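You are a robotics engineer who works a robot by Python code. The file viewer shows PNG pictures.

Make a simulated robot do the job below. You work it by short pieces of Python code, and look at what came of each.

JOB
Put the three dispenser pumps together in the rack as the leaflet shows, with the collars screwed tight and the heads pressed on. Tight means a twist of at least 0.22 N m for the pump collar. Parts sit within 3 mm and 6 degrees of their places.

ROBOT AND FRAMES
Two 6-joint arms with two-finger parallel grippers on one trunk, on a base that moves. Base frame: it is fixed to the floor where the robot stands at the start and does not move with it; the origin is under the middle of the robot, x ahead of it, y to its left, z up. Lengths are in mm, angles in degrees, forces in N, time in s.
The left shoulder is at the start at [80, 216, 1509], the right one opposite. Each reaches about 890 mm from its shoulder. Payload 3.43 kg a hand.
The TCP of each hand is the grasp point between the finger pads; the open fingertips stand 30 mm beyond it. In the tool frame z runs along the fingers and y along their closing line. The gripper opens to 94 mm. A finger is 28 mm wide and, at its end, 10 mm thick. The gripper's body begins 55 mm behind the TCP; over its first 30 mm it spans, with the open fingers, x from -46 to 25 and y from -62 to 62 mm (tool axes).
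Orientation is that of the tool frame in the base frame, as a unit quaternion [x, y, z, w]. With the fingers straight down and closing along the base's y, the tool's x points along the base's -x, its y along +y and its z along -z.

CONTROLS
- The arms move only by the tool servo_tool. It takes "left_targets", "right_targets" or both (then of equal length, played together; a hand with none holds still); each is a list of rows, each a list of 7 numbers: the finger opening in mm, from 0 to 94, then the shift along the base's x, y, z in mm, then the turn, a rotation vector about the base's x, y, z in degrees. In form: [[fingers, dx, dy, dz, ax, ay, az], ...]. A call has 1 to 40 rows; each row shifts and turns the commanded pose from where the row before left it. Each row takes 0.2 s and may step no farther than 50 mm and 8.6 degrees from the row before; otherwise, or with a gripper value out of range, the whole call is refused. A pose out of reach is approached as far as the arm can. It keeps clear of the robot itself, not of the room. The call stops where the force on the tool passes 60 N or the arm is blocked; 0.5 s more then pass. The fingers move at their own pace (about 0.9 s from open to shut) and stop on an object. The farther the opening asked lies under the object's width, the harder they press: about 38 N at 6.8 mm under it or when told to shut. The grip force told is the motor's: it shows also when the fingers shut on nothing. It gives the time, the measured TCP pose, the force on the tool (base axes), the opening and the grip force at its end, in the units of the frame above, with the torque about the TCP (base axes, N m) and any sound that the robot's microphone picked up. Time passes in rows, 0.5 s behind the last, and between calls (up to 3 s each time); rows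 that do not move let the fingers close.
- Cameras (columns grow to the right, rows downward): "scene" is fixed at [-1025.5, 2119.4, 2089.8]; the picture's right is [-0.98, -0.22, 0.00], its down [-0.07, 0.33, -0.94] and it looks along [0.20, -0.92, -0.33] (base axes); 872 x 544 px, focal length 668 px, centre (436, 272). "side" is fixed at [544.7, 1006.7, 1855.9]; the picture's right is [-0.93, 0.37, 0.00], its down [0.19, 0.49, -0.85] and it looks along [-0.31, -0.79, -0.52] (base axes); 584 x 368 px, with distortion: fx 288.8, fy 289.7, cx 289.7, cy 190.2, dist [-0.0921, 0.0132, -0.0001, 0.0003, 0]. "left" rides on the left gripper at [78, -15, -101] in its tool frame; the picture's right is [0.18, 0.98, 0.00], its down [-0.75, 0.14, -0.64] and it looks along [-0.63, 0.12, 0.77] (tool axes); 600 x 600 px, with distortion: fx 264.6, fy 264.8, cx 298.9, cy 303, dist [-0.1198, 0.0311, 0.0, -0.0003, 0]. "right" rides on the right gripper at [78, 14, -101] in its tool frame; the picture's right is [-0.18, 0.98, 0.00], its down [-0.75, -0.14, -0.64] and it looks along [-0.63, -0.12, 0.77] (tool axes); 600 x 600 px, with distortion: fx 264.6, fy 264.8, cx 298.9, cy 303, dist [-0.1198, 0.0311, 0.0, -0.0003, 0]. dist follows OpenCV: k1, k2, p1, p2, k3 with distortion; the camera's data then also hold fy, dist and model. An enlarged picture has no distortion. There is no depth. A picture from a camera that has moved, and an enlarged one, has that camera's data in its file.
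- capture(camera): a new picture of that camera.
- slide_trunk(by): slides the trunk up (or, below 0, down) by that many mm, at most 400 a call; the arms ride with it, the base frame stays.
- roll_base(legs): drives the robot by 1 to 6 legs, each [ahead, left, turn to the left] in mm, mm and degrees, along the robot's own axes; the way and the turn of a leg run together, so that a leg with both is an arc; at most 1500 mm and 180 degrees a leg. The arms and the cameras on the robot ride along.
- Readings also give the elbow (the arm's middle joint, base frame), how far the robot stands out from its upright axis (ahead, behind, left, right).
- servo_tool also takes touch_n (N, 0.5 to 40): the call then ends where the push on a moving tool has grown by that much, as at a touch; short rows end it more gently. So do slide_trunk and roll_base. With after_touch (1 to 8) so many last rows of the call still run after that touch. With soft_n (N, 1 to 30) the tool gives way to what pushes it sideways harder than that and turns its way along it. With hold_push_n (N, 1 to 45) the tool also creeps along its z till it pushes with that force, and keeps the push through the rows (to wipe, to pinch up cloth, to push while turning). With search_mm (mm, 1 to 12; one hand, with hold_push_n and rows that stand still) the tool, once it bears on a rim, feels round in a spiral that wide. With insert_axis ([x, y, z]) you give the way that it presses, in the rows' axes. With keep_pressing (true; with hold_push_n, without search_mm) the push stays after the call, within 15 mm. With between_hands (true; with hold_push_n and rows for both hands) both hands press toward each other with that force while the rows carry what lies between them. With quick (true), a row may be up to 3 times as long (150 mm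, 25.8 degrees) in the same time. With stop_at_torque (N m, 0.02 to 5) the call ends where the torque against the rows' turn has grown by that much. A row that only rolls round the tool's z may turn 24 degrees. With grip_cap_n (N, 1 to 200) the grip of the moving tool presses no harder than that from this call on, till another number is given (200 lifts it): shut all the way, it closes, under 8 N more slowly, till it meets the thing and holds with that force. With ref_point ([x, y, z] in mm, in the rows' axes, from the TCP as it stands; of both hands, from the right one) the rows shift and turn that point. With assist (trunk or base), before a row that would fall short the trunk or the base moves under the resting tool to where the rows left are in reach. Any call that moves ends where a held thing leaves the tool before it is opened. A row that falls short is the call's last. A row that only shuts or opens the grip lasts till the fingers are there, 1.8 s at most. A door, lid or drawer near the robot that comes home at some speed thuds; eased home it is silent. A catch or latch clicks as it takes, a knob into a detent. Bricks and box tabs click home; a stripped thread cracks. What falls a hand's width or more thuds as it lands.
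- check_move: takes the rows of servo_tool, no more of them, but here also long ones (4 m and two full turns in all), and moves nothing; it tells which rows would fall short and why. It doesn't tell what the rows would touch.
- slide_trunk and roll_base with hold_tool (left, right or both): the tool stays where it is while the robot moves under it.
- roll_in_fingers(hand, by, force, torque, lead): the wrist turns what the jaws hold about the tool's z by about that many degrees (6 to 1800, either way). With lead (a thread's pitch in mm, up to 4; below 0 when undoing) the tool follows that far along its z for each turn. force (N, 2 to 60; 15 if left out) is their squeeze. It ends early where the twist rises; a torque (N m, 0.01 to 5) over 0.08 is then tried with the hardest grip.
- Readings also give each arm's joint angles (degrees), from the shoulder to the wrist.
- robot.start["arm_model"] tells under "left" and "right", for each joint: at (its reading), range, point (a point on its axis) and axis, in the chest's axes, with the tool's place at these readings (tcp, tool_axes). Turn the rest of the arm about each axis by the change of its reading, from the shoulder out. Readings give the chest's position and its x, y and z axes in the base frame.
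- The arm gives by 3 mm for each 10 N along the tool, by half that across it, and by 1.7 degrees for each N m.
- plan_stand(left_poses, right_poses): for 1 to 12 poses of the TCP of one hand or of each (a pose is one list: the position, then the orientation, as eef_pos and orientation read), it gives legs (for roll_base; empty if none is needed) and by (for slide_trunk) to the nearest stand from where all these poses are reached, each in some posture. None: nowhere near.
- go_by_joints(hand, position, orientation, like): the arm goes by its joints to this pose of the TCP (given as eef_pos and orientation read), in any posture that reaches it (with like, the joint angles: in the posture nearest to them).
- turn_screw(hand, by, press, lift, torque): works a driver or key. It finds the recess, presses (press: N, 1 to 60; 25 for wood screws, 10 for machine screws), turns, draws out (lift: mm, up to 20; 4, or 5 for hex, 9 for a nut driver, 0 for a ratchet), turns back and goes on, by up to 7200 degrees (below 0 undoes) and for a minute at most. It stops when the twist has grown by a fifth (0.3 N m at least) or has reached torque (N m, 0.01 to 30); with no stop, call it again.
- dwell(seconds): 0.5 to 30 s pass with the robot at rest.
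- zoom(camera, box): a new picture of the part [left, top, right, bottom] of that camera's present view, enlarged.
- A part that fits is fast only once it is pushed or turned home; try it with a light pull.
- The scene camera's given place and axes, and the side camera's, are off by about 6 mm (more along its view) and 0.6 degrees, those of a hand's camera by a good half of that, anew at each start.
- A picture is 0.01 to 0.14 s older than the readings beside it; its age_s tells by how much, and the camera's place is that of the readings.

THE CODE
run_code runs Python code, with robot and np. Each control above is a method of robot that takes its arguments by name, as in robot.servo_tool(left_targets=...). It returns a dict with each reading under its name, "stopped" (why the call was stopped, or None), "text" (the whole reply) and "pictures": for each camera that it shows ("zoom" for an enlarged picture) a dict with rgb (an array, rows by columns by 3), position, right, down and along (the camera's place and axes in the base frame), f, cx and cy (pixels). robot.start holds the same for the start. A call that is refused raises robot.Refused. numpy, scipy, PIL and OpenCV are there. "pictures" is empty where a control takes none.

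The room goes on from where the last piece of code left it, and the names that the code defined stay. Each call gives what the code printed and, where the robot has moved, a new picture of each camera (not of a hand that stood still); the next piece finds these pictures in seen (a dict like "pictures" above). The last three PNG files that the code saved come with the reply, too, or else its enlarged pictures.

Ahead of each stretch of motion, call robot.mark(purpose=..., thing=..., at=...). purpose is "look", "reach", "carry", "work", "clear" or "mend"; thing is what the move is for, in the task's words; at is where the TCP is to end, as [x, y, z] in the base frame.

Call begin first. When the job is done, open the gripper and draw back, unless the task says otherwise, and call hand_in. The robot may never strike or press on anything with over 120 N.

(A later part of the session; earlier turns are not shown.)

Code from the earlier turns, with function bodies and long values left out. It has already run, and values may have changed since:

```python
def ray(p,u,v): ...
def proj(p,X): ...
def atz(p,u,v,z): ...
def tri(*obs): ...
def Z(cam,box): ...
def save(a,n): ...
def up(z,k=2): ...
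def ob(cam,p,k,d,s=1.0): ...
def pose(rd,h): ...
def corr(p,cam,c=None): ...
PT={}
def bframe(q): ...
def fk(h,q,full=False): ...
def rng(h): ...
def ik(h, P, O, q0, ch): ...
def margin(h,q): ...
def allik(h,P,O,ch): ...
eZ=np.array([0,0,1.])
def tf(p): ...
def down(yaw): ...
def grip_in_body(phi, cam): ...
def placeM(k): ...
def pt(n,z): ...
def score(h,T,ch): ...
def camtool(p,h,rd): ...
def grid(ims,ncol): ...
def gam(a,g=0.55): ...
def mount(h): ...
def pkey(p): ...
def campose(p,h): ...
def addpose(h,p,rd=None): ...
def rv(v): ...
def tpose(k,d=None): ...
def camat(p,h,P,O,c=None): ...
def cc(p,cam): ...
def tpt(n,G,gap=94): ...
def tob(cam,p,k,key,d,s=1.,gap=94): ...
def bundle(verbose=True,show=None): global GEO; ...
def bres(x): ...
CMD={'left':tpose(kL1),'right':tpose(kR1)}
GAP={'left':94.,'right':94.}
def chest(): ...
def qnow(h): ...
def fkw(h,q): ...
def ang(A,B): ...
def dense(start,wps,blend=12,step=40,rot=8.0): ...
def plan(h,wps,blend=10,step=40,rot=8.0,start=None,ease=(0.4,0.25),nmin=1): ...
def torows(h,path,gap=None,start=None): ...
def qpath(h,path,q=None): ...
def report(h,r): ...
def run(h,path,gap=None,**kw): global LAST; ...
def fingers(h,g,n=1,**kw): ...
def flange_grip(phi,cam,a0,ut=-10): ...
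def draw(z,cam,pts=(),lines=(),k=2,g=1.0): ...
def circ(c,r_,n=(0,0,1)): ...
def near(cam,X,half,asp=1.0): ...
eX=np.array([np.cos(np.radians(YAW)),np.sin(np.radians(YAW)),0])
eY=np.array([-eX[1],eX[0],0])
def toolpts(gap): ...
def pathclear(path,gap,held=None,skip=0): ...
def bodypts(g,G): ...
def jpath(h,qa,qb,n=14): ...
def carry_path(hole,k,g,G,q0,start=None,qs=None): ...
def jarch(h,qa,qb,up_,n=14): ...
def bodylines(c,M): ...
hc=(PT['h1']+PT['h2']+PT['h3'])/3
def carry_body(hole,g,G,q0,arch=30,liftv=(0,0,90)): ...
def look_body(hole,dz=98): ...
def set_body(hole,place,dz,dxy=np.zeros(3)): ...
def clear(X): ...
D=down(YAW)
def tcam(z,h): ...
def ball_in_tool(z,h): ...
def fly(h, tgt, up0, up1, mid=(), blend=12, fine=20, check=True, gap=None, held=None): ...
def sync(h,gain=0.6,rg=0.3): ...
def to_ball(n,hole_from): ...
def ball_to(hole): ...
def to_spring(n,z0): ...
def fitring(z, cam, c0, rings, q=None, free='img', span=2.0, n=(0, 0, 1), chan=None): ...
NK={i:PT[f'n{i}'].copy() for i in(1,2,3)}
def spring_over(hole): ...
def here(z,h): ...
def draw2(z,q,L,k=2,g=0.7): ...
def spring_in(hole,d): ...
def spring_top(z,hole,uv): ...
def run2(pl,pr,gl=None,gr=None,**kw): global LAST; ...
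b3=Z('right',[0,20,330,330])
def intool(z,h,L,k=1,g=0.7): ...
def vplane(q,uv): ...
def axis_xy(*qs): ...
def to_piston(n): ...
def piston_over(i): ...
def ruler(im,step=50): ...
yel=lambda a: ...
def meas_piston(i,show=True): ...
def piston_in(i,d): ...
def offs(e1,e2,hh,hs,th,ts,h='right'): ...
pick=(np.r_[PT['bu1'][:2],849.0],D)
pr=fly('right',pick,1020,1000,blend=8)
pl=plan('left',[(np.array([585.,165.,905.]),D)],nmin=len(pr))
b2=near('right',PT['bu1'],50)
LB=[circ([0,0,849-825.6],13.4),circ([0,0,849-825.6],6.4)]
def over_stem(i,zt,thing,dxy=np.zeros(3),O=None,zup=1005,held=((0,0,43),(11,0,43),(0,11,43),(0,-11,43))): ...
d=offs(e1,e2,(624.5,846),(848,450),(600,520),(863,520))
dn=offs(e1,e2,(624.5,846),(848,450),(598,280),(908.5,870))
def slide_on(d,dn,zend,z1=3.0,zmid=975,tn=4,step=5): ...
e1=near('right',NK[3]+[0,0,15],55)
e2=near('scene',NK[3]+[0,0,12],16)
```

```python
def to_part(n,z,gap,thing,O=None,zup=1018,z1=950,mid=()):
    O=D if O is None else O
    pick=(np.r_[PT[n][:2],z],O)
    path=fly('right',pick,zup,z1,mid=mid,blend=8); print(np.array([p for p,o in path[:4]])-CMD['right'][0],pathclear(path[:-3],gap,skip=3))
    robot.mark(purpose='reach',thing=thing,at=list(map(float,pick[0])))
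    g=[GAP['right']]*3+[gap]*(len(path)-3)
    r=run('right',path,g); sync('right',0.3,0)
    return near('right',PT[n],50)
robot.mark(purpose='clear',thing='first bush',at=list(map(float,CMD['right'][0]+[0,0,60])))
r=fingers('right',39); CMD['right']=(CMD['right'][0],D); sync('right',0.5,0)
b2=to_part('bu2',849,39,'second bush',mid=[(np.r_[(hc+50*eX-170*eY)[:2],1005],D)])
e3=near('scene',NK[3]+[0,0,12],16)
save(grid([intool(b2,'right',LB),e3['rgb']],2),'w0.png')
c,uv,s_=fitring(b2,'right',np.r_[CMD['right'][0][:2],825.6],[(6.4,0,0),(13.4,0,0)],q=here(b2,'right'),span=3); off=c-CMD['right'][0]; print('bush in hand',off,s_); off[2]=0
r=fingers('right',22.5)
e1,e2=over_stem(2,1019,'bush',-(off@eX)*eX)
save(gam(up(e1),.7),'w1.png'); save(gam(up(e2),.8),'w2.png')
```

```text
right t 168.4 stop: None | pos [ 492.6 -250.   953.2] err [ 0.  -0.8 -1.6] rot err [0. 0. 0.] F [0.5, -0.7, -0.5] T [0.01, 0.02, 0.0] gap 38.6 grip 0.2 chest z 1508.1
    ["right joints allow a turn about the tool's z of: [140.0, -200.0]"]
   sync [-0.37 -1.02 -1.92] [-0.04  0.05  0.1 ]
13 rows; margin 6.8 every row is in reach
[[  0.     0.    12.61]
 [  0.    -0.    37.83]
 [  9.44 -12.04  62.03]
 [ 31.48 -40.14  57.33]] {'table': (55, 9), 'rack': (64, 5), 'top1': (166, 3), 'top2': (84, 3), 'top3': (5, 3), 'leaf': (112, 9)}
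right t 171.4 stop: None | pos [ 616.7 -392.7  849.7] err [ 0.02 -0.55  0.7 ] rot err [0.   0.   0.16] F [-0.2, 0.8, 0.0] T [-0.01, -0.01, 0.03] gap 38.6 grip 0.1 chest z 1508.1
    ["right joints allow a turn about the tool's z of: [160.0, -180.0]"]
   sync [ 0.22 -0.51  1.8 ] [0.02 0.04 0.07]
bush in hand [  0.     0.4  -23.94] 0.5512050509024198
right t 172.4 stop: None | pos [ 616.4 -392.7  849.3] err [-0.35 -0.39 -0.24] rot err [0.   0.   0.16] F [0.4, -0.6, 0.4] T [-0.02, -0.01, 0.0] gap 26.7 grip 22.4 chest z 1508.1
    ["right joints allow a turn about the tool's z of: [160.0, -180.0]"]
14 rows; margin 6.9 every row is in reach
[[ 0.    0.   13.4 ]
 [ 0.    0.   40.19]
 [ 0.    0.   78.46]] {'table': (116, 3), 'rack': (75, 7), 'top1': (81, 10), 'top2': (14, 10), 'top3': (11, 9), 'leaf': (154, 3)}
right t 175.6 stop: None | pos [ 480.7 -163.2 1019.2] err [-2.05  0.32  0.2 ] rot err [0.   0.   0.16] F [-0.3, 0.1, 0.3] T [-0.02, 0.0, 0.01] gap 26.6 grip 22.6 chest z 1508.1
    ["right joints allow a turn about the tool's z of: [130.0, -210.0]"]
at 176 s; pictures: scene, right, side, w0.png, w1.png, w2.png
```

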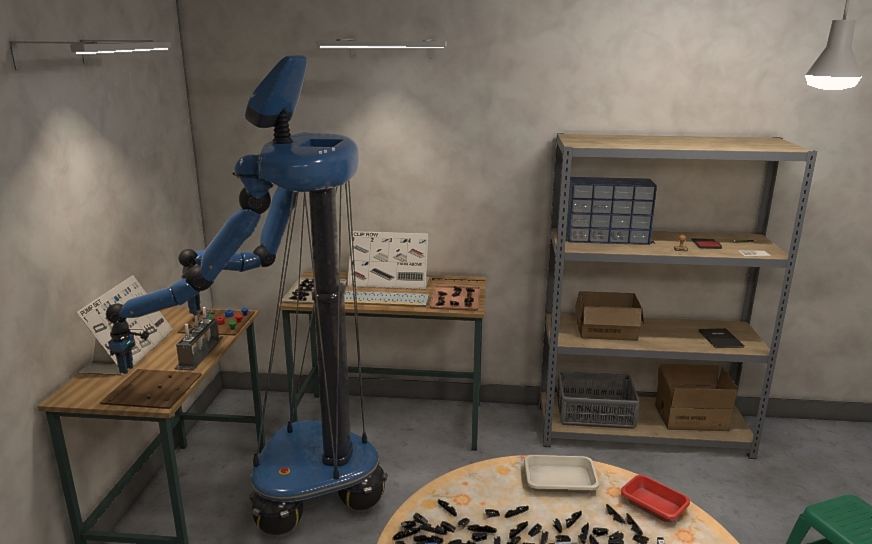

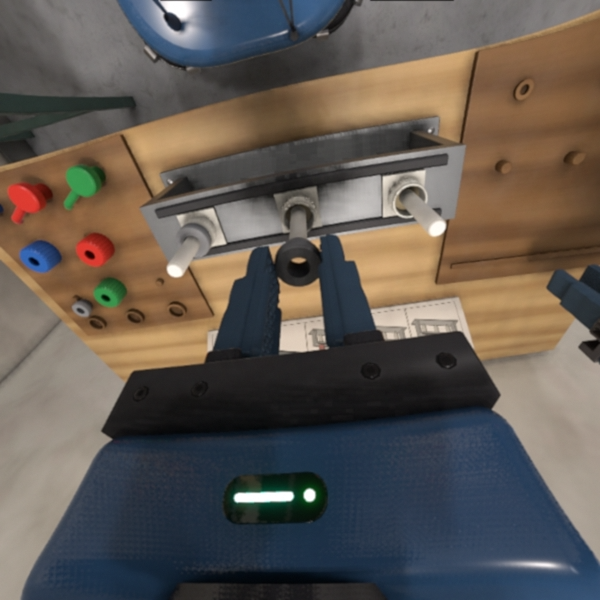

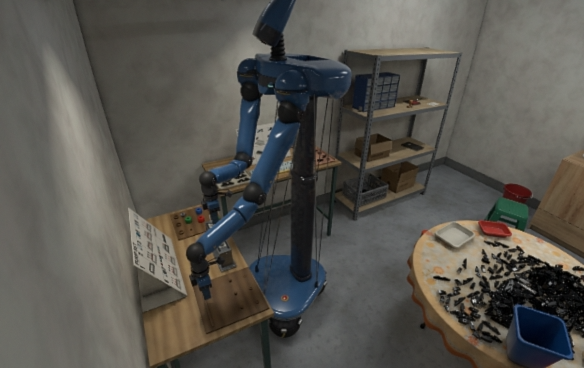

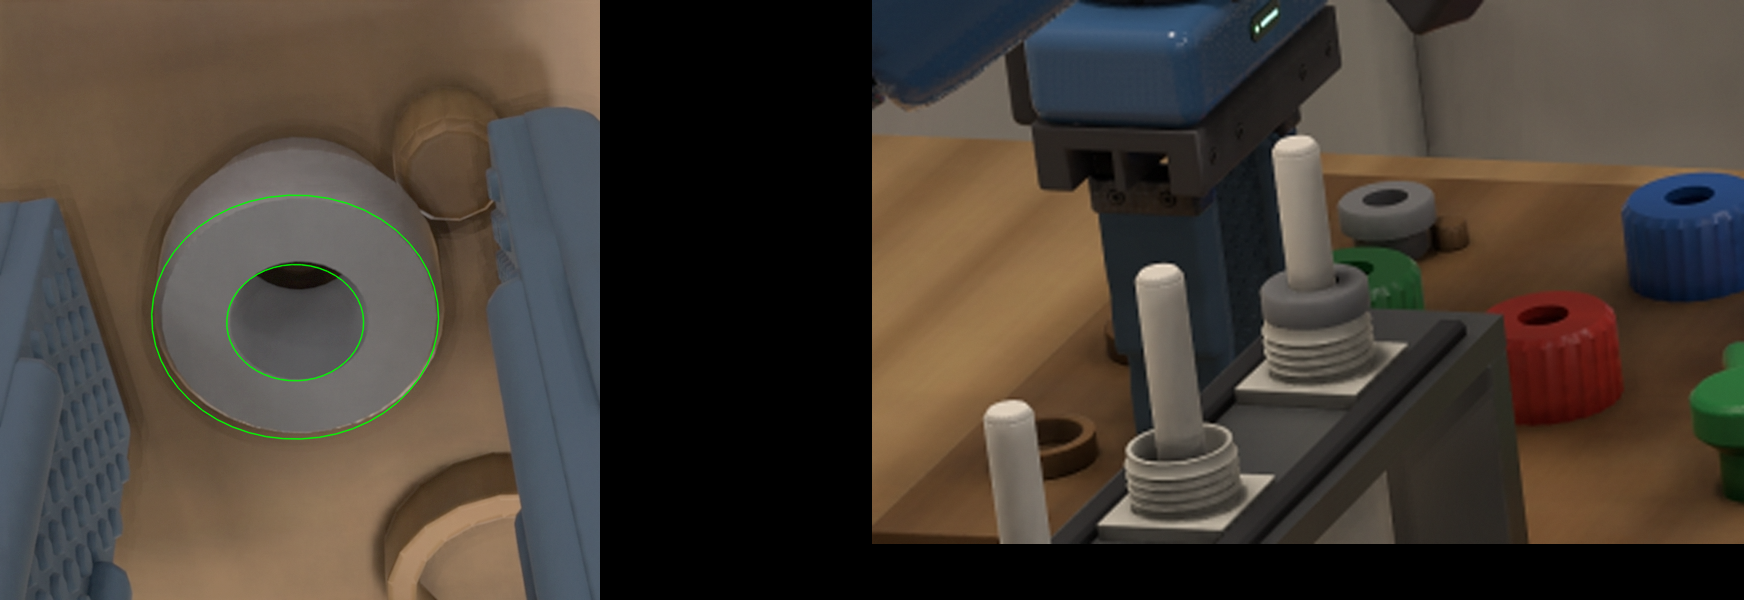

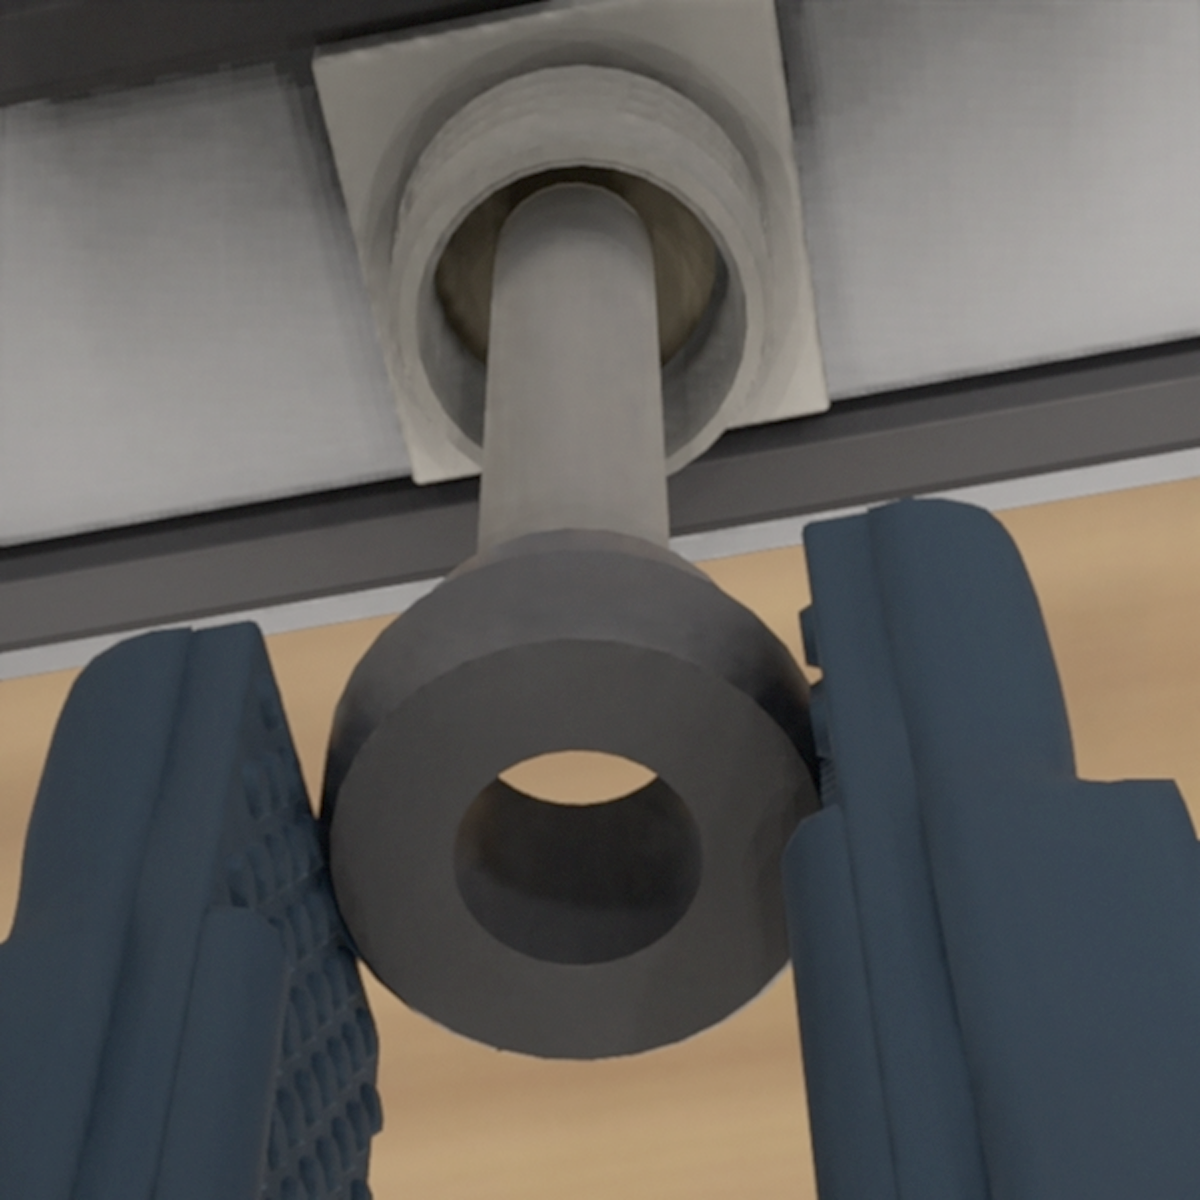

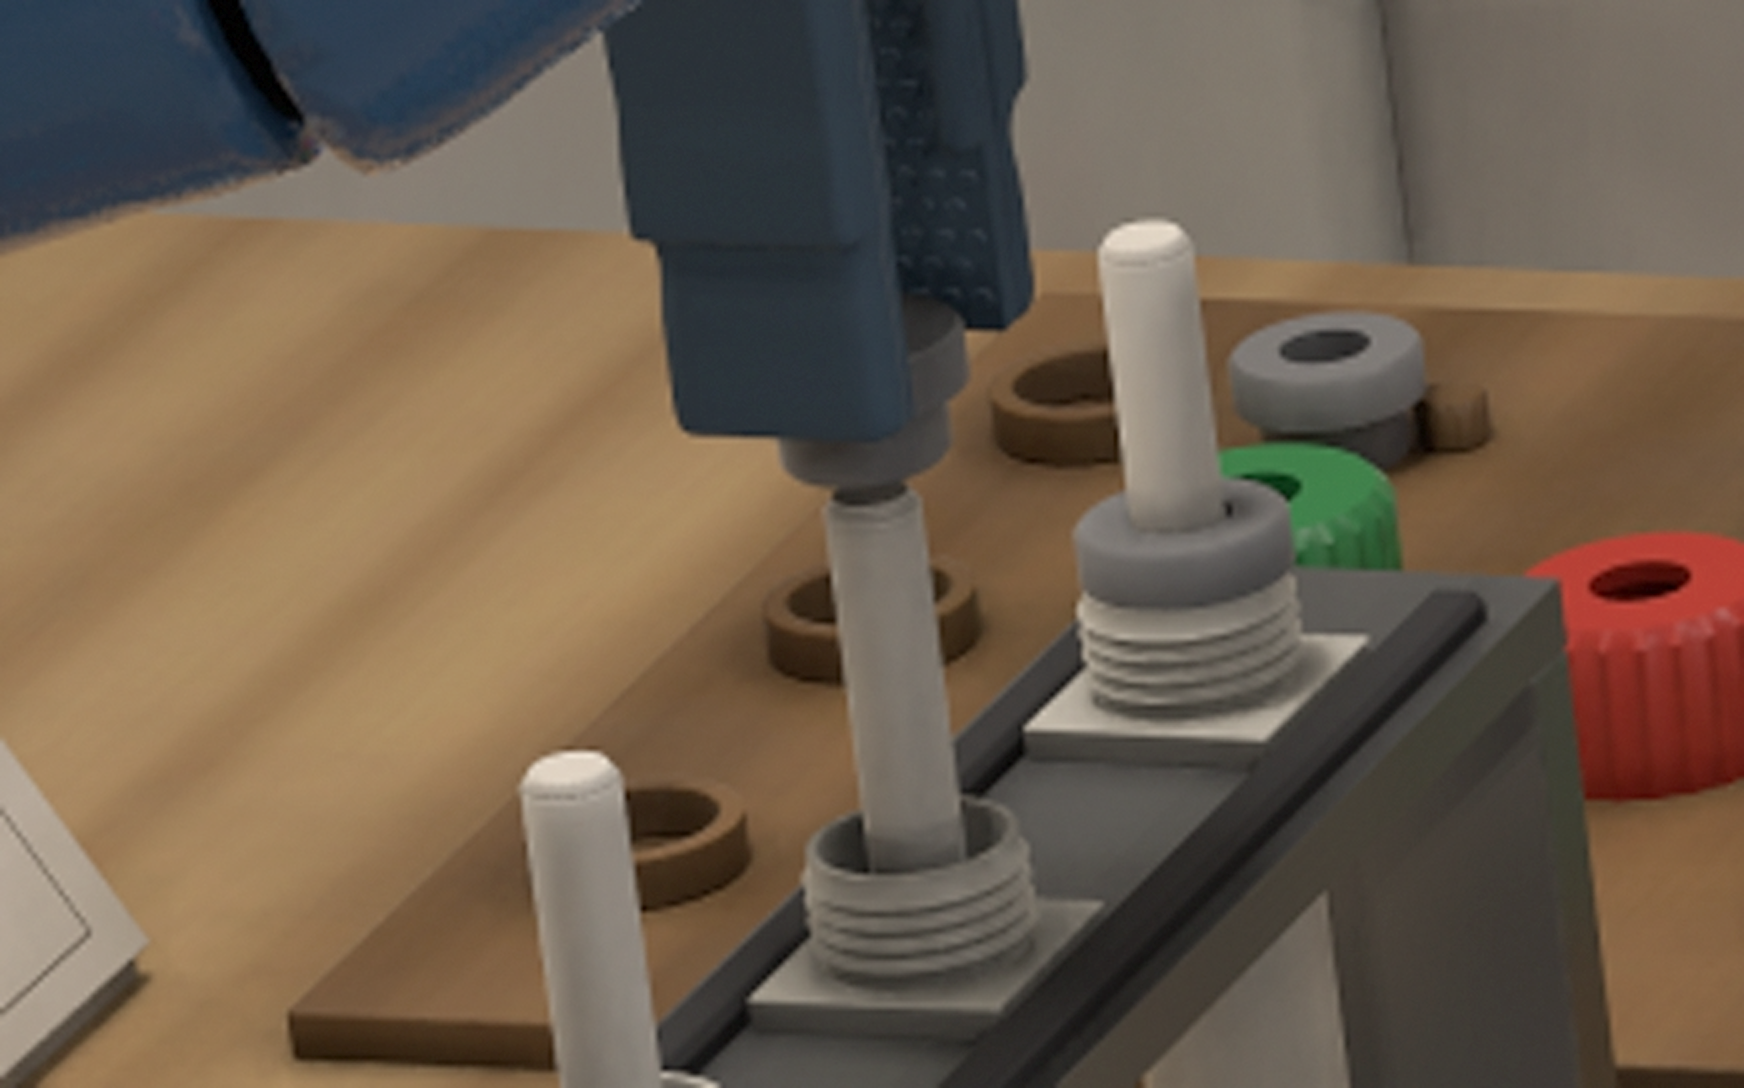

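```python
d=offs(e1,e2,(578,857),(864,445),(573.5,535),(873.5,520)); dn=offs(e1,e2,(578,857),(864,445),(582,300),(917,875))
r=slide_on(d,dn,951.5)
if r['right_eef_pos'][2]<956.5:
    robot.mark(purpose='clear',thing='second bush',at=list(map(float,CMD['right'][0]+[0,0,60])))
    CMD['right']=(CMD['right'][0],D); r=fingers('right',39); sync('right',0.5,0)
    b2=to_part('bu3',849,39,'third bush',zup=1021,mid=[(np.r_[(hc+55*eX-60*eY)[:2],1018],D),(np.r_[(hc+70*eX-170*eY)[:2],1005],D)])
    e3=near('scene',NK[2]+[0,0,12],16)
    save(grid([intool(b2,'right',LB),e3['rgb']],2),'w0.png')
    c,uv,s_=fitring(b2,'right',np.r_[CMD['right'][0][:2],825.6],[(6.4,0,0),(13.2,0,0)],q=here(b2,'right'),span=3); off=c-CMD['right'][0]; print('bush in hand',off,s_); off[2]=0
    r=fingers('right',22.5)
    e1,e2=over_stem(1,1019.5,'bush',-(off@eX)*eX)
    save(gam(up(e1),.7),'w1.png'); save(gam(up(e2),.8),'w2.png')
```

```text
[ 482.78 -164.83] [ 482.97 -165.07] [ 0.19 -0.24]
[ 482.78 -164.83] [ 482.89 -164.44] [0.11 0.39]
right t 179.3 stop: stopped in row 15 (right hand): the force on the tool changed by as much as was asked; the commanded pose now lies on the row's line, as far along as the tool got | pos [ 482.2 -163.2  955.3] err [-0.66 -0.07  3.8 ] rot err [0.   0.   0.16] F [-0.1, -0.4, 1.7] T [0.01, -0.01, -0.01] gap 26.6 grip 22.3 chest z 1508.1
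    ["right joints allow a turn about the tool's z of: [130.0, -210.0]", "stopped in row 15 (right hand): the force on the tool changed by as much as was asked; the commanded pose now lies on the row's line, as far along as the tool got"]
right t 180.1 stop: None | pos [ 482.3 -163.1  954.9] err [ 0.1  0.1 -0.4] rot err [0.   0.   0.16] F [-0.3, -0.3, 0.8] T [0.02, 0.0, -0.06] gap 38.3 grip 0.0 chest z 1508.1
    ["right joints allow a turn about the tool's z of: [130.0, -210.0]"]
   sync [ 0.4   0.24 -0.45] [-0.09  0.04  0.14]
18 rows; margin 9.2 every row is in reach
[[  0.     0.    13.29]
 [  0.    -0.    39.86]
 [ 12.92 -11.17  65.25]
 [ 41.61 -35.98  63.9 ]] {'table': (58, 14), 'rack': (75, 7), 'top1': (80, 3), 'top2': (14, 3), 'top3': (14, 3), 'leaf': (177, 9)}
right t 184.1 stop: None | pos [ 641.3 -526.   848.1] err [-0.96 -0.26 -0.9 ] rot err [0.   0.   0.16] F [-0.1, 0.4, 0.5] T [0.0, -0.03, 0.0] gap 38.3 grip 0.0 chest z 1508.1
    ["right joints allow a turn about the tool's z of: [180.0, -160.0]"]
   sync [ 0.11 -0.52 -0.87] [-0.03  0.06  0.18]
bush in hand [  2.07   0.71 -23.14] 0.6266901345044188
right t 185.9 stop: None | pos [ 641.7 -525.5  846.8] err [-0.6   0.4  -1.94] rot err [0.   0.   0.16] F [0.6, 1.0, 1.1] T [0.02, 0.02, -0.01] gap 26.7 grip 22.3 chest z 1508.1
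    ["right joints allow a turn about the tool's z of: [180.0, -160.0]"]
19 rows; margin 6.8 every row is in reach
[[ 0.    0.   13.97]
 [ 0.    0.   41.91]
 [ 0.    0.   81.82]] {'table': (120, 3), 'rack': (76, 10), 'top1': (14, 15), 'top2': (10, 14), 'top3': (16, 12), 'leaf': (201, 7)}
right t 190.3 stop: None | pos [ 470.3  -77.8 1018.3] err [-0.13  0.78 -1.2 ] rot err [0.   0.   0.16] F [-0.1, -0.3, -0.4] T [0.02, 0.01, 0.0] gap 26.7 grip 21.9 chest z 1508.1
    ["right joints allow a turn about the tool's z of: [120.0, -220.0]"]
at 190 s; pictures: scene, right, side, w0.png, w1.png, w2.png
```

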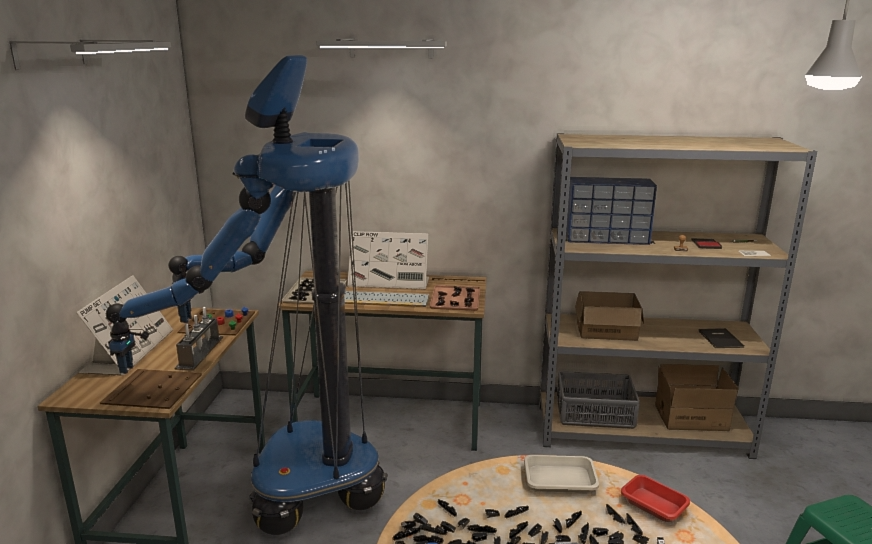

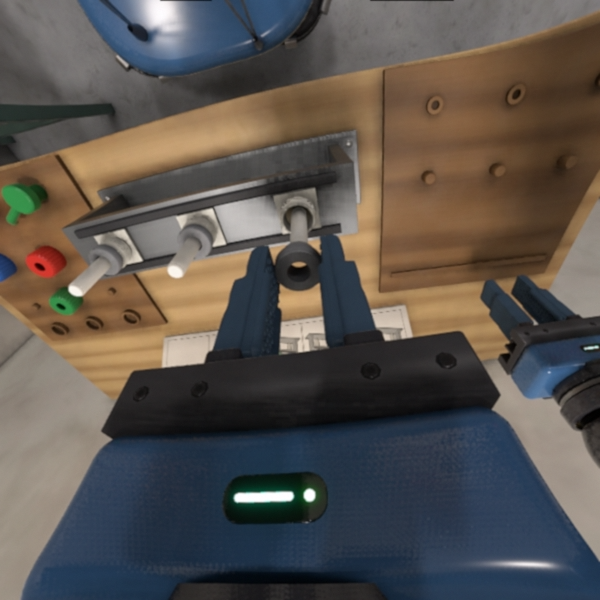

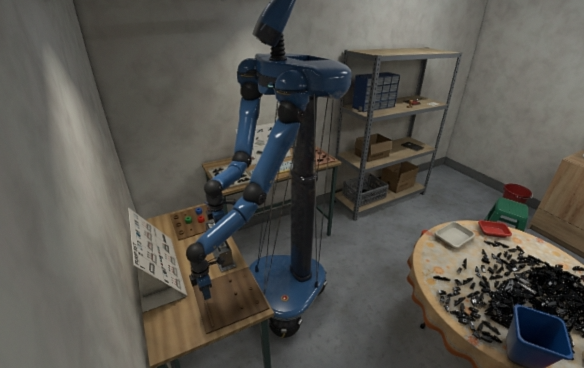

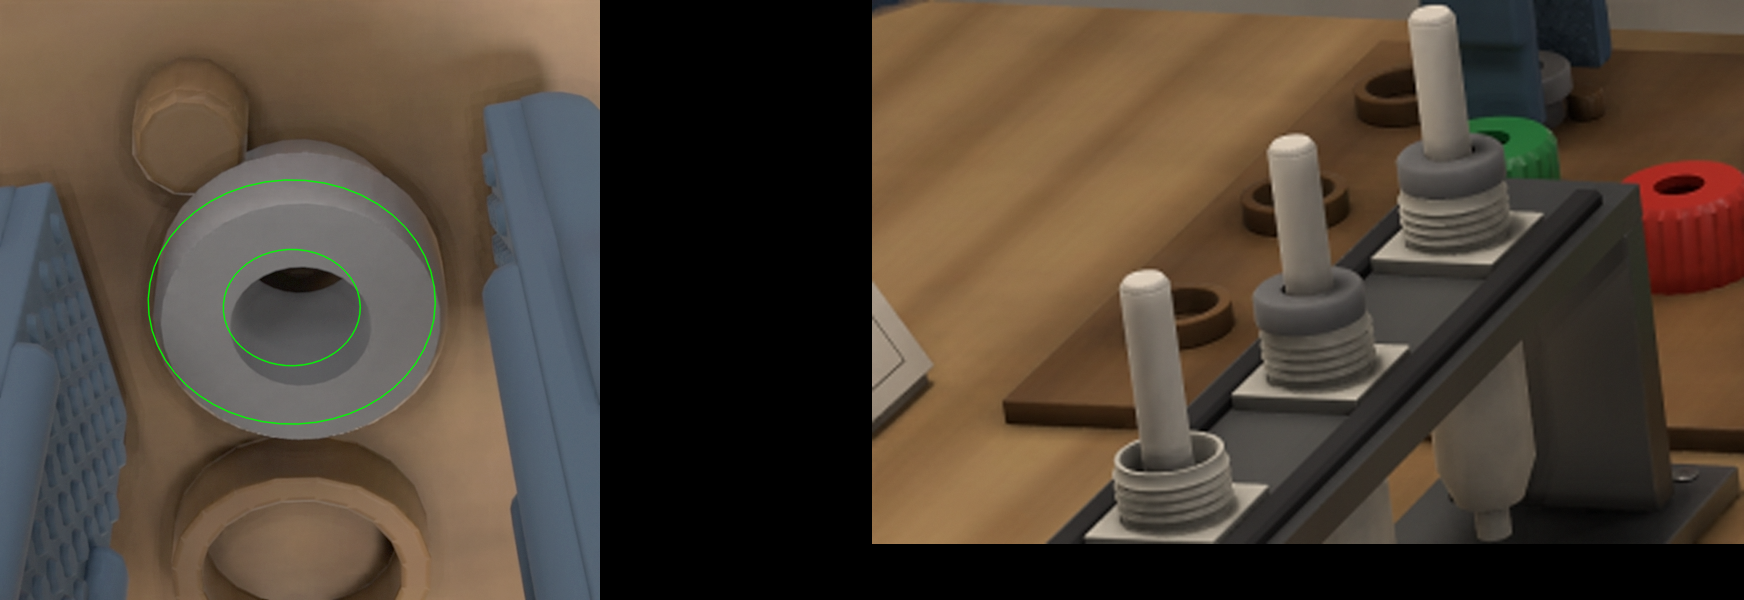

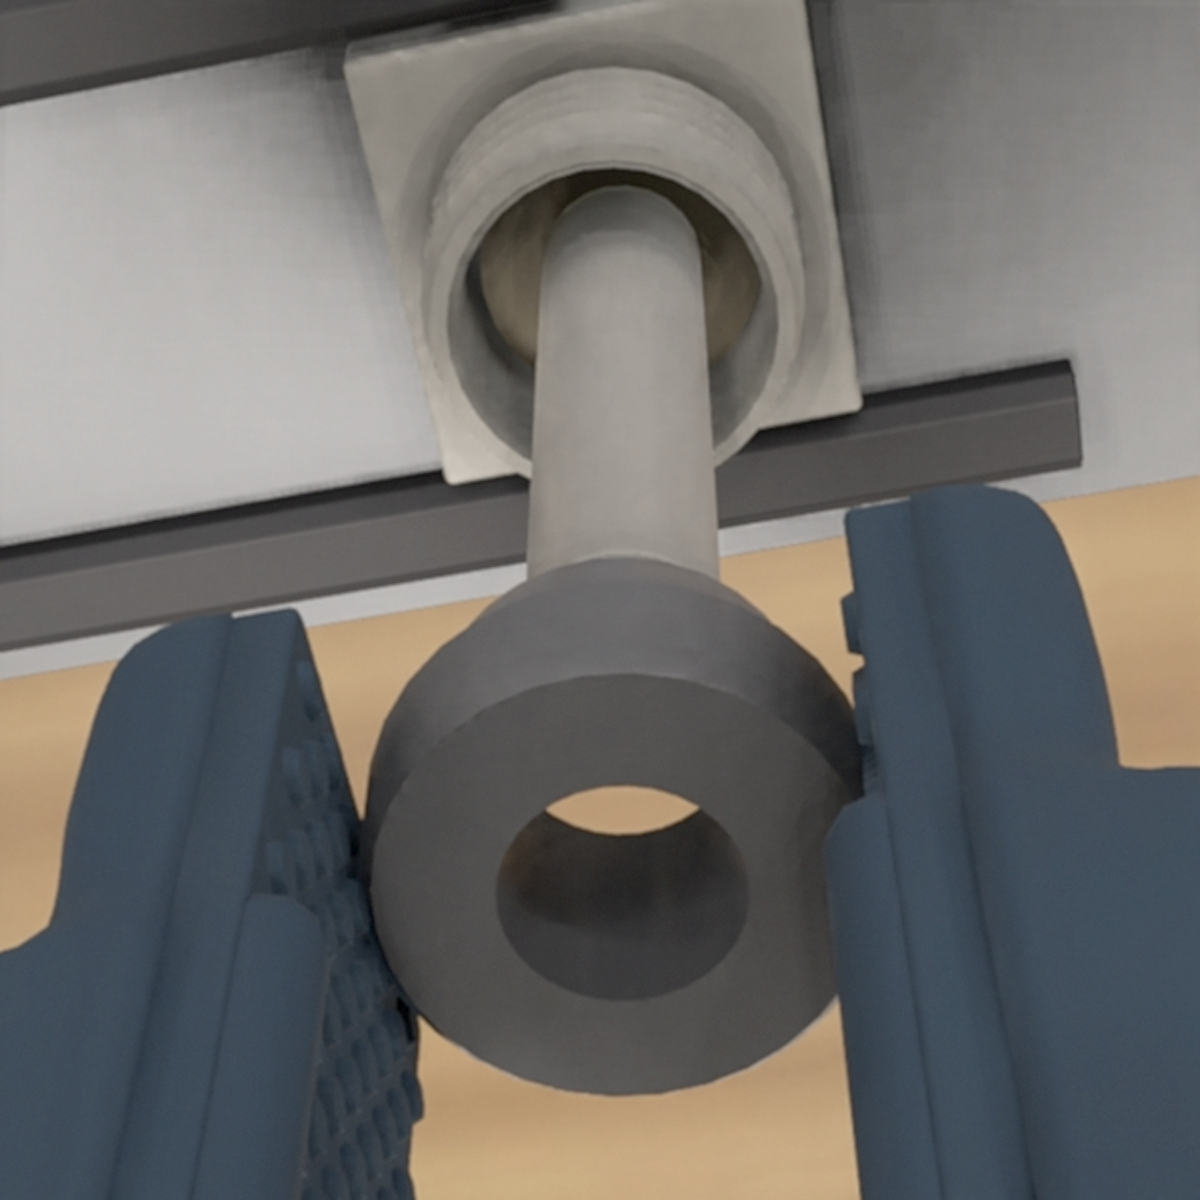

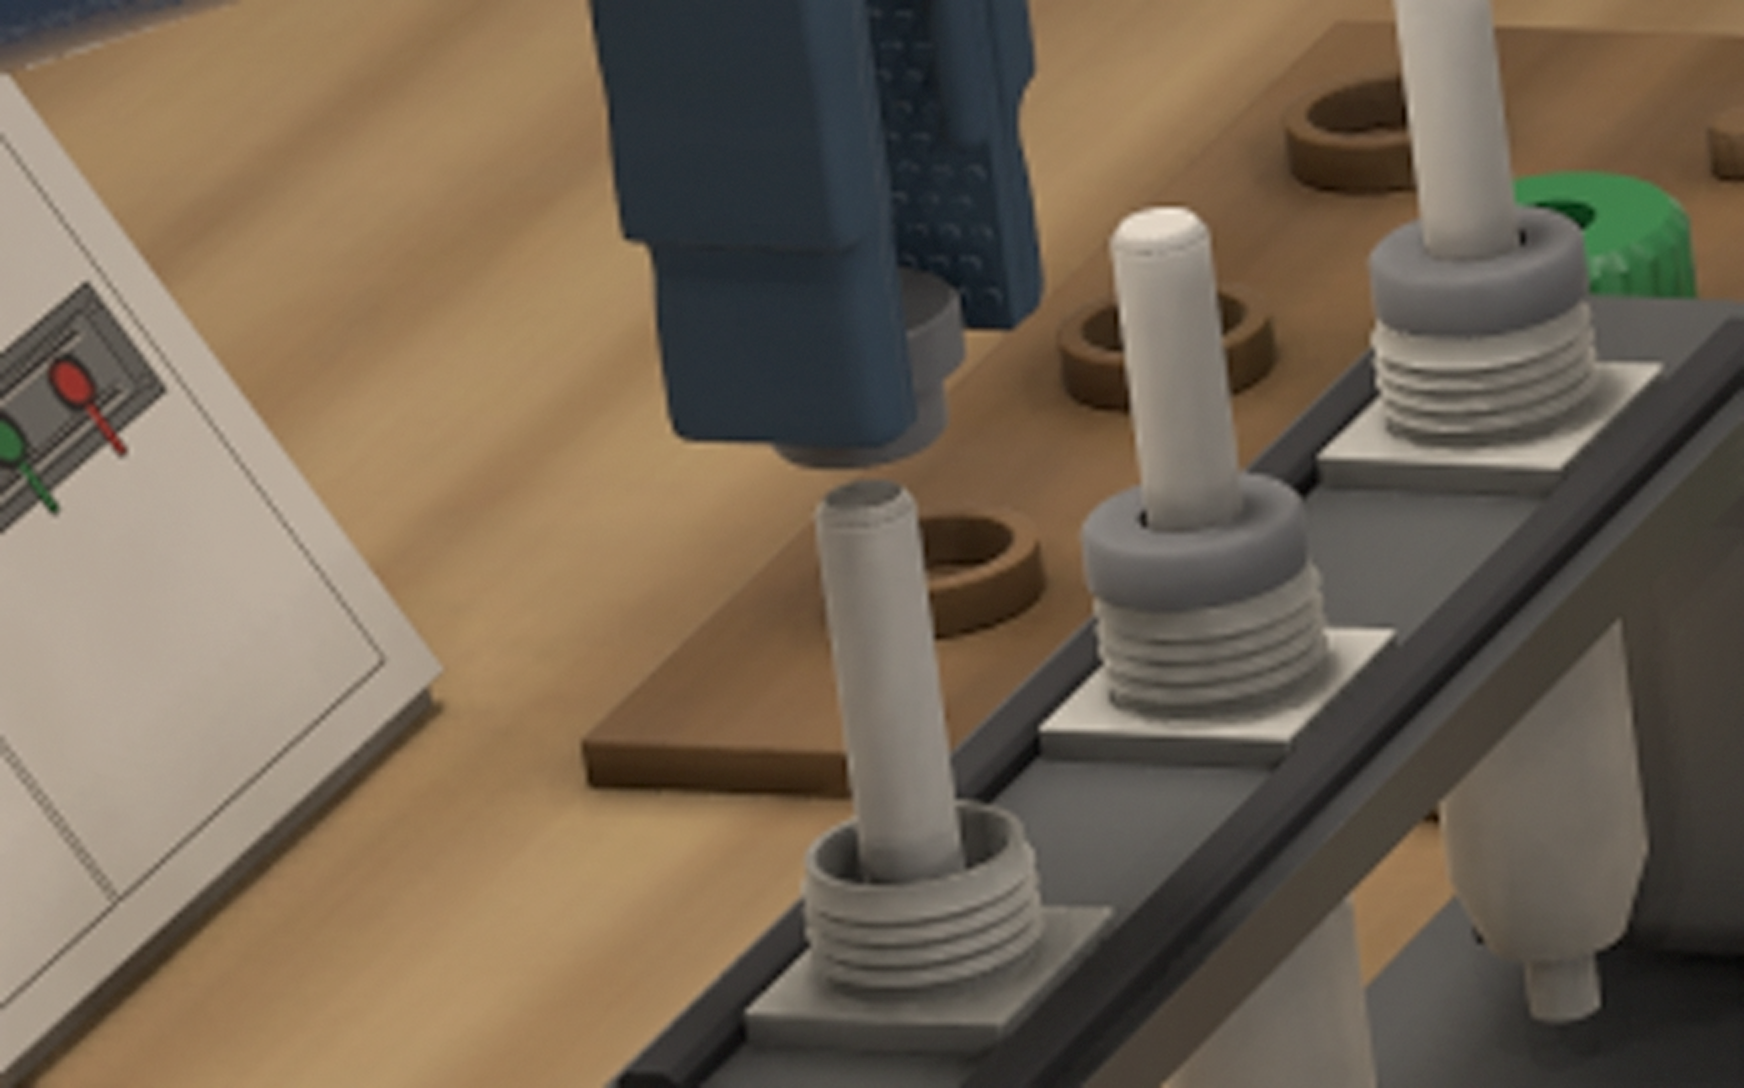

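```python
d=offs(e1,e2,(623,892),(858.5,415),(623,560),(865,520)); dn=offs(e1,e2,(623,892),(858.5,415),(614,305),(920.5,885))
CMD['right']=(CMD['right'][0]+[0,0,-0.6],D)
r=slide_on(d,dn,949.5)
if r['right_eef_pos'][2]<955:
    robot.mark(purpose='clear',thing='third bush',at=list(map(float,CMD['right'][0]+[0,0,60])))
    CMD['right']=(CMD['right'][0],D); r=fingers('right',46); sync('right',0.5,0)
e1=near('right',NK[1]+[0,0,15],55); e2=near('scene',NK[2]+[0,0,12],16); e3=near('right',NK[2]+[0,0,10],50)
save(grid([gam(e1['rgb'],.7),gam(e3['rgb'],.7)],2),'w0.png')
save(draw(e2,'scene',[],[circ(NK[i]+[0,0,7],13.4) for i in(2,3)],g=.8),'w1.png')
q=cc(b3,'right'); print('collar dia',np.linalg.norm(atz(q,540/2,560/2,830)-atz(q,728/2,640/2,833.7)))
e4=near('scene',PT['cR']-[0,0,12],14); save(draw(e4,'scene',[],[circ(PT['cR']-[0,0,2],18.5),circ(np.r_[PT['cR'][:2],807],18.5),circ(PT['cR'],6.7)]),'w2.png')
```

```text
[471.23 -77.06] [472.25 -76.96] [1.02 0.1 ]
[471.23 -77.06] [471.68 -77.42] [ 0.44 -0.36]
right t 194.0 stop: stopped in row 15 (right hand): the force on the tool changed by as much as was asked; the commanded pose now lies on the row's line, as far along as the tool got | pos [471.  -77.5 951.9] err [0.13 1.44 2.4 ] rot err [-0.12  0.11  0.16] F [-2.1, -0.3, 2.4] T [-0.03, -0.01, 0.03] gap 26.7 grip 22.0 chest z 1508.1
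    ["right joints allow a turn about the tool's z of: [120.0, -220.0]", "stopped in row 15 (right hand): the force on the tool changed by as much as was asked; the commanded pose now lies on the row's line, as far along as the tool got"]
right t 194.7 stop: None | pos [471.3 -77.3 951.6] err [ 0.3  0.2 -0.3] rot err [-0.12  0.11  0.16] F [0.6, -0.2, 1.1] T [0.02, 0.01, 0.0] gap 45.6 grip 0.1 chest z 1508.1
    ["right joints allow a turn about the tool's z of: [120.0, -220.0]"]
   sync [ 0.82 -0.15 -0.21] [-0.17  0.14  0.14]
collar dia 38.41165511216181
at 195 s; pictures: scene, right, side, w0.png, w1.png, w2.png
```

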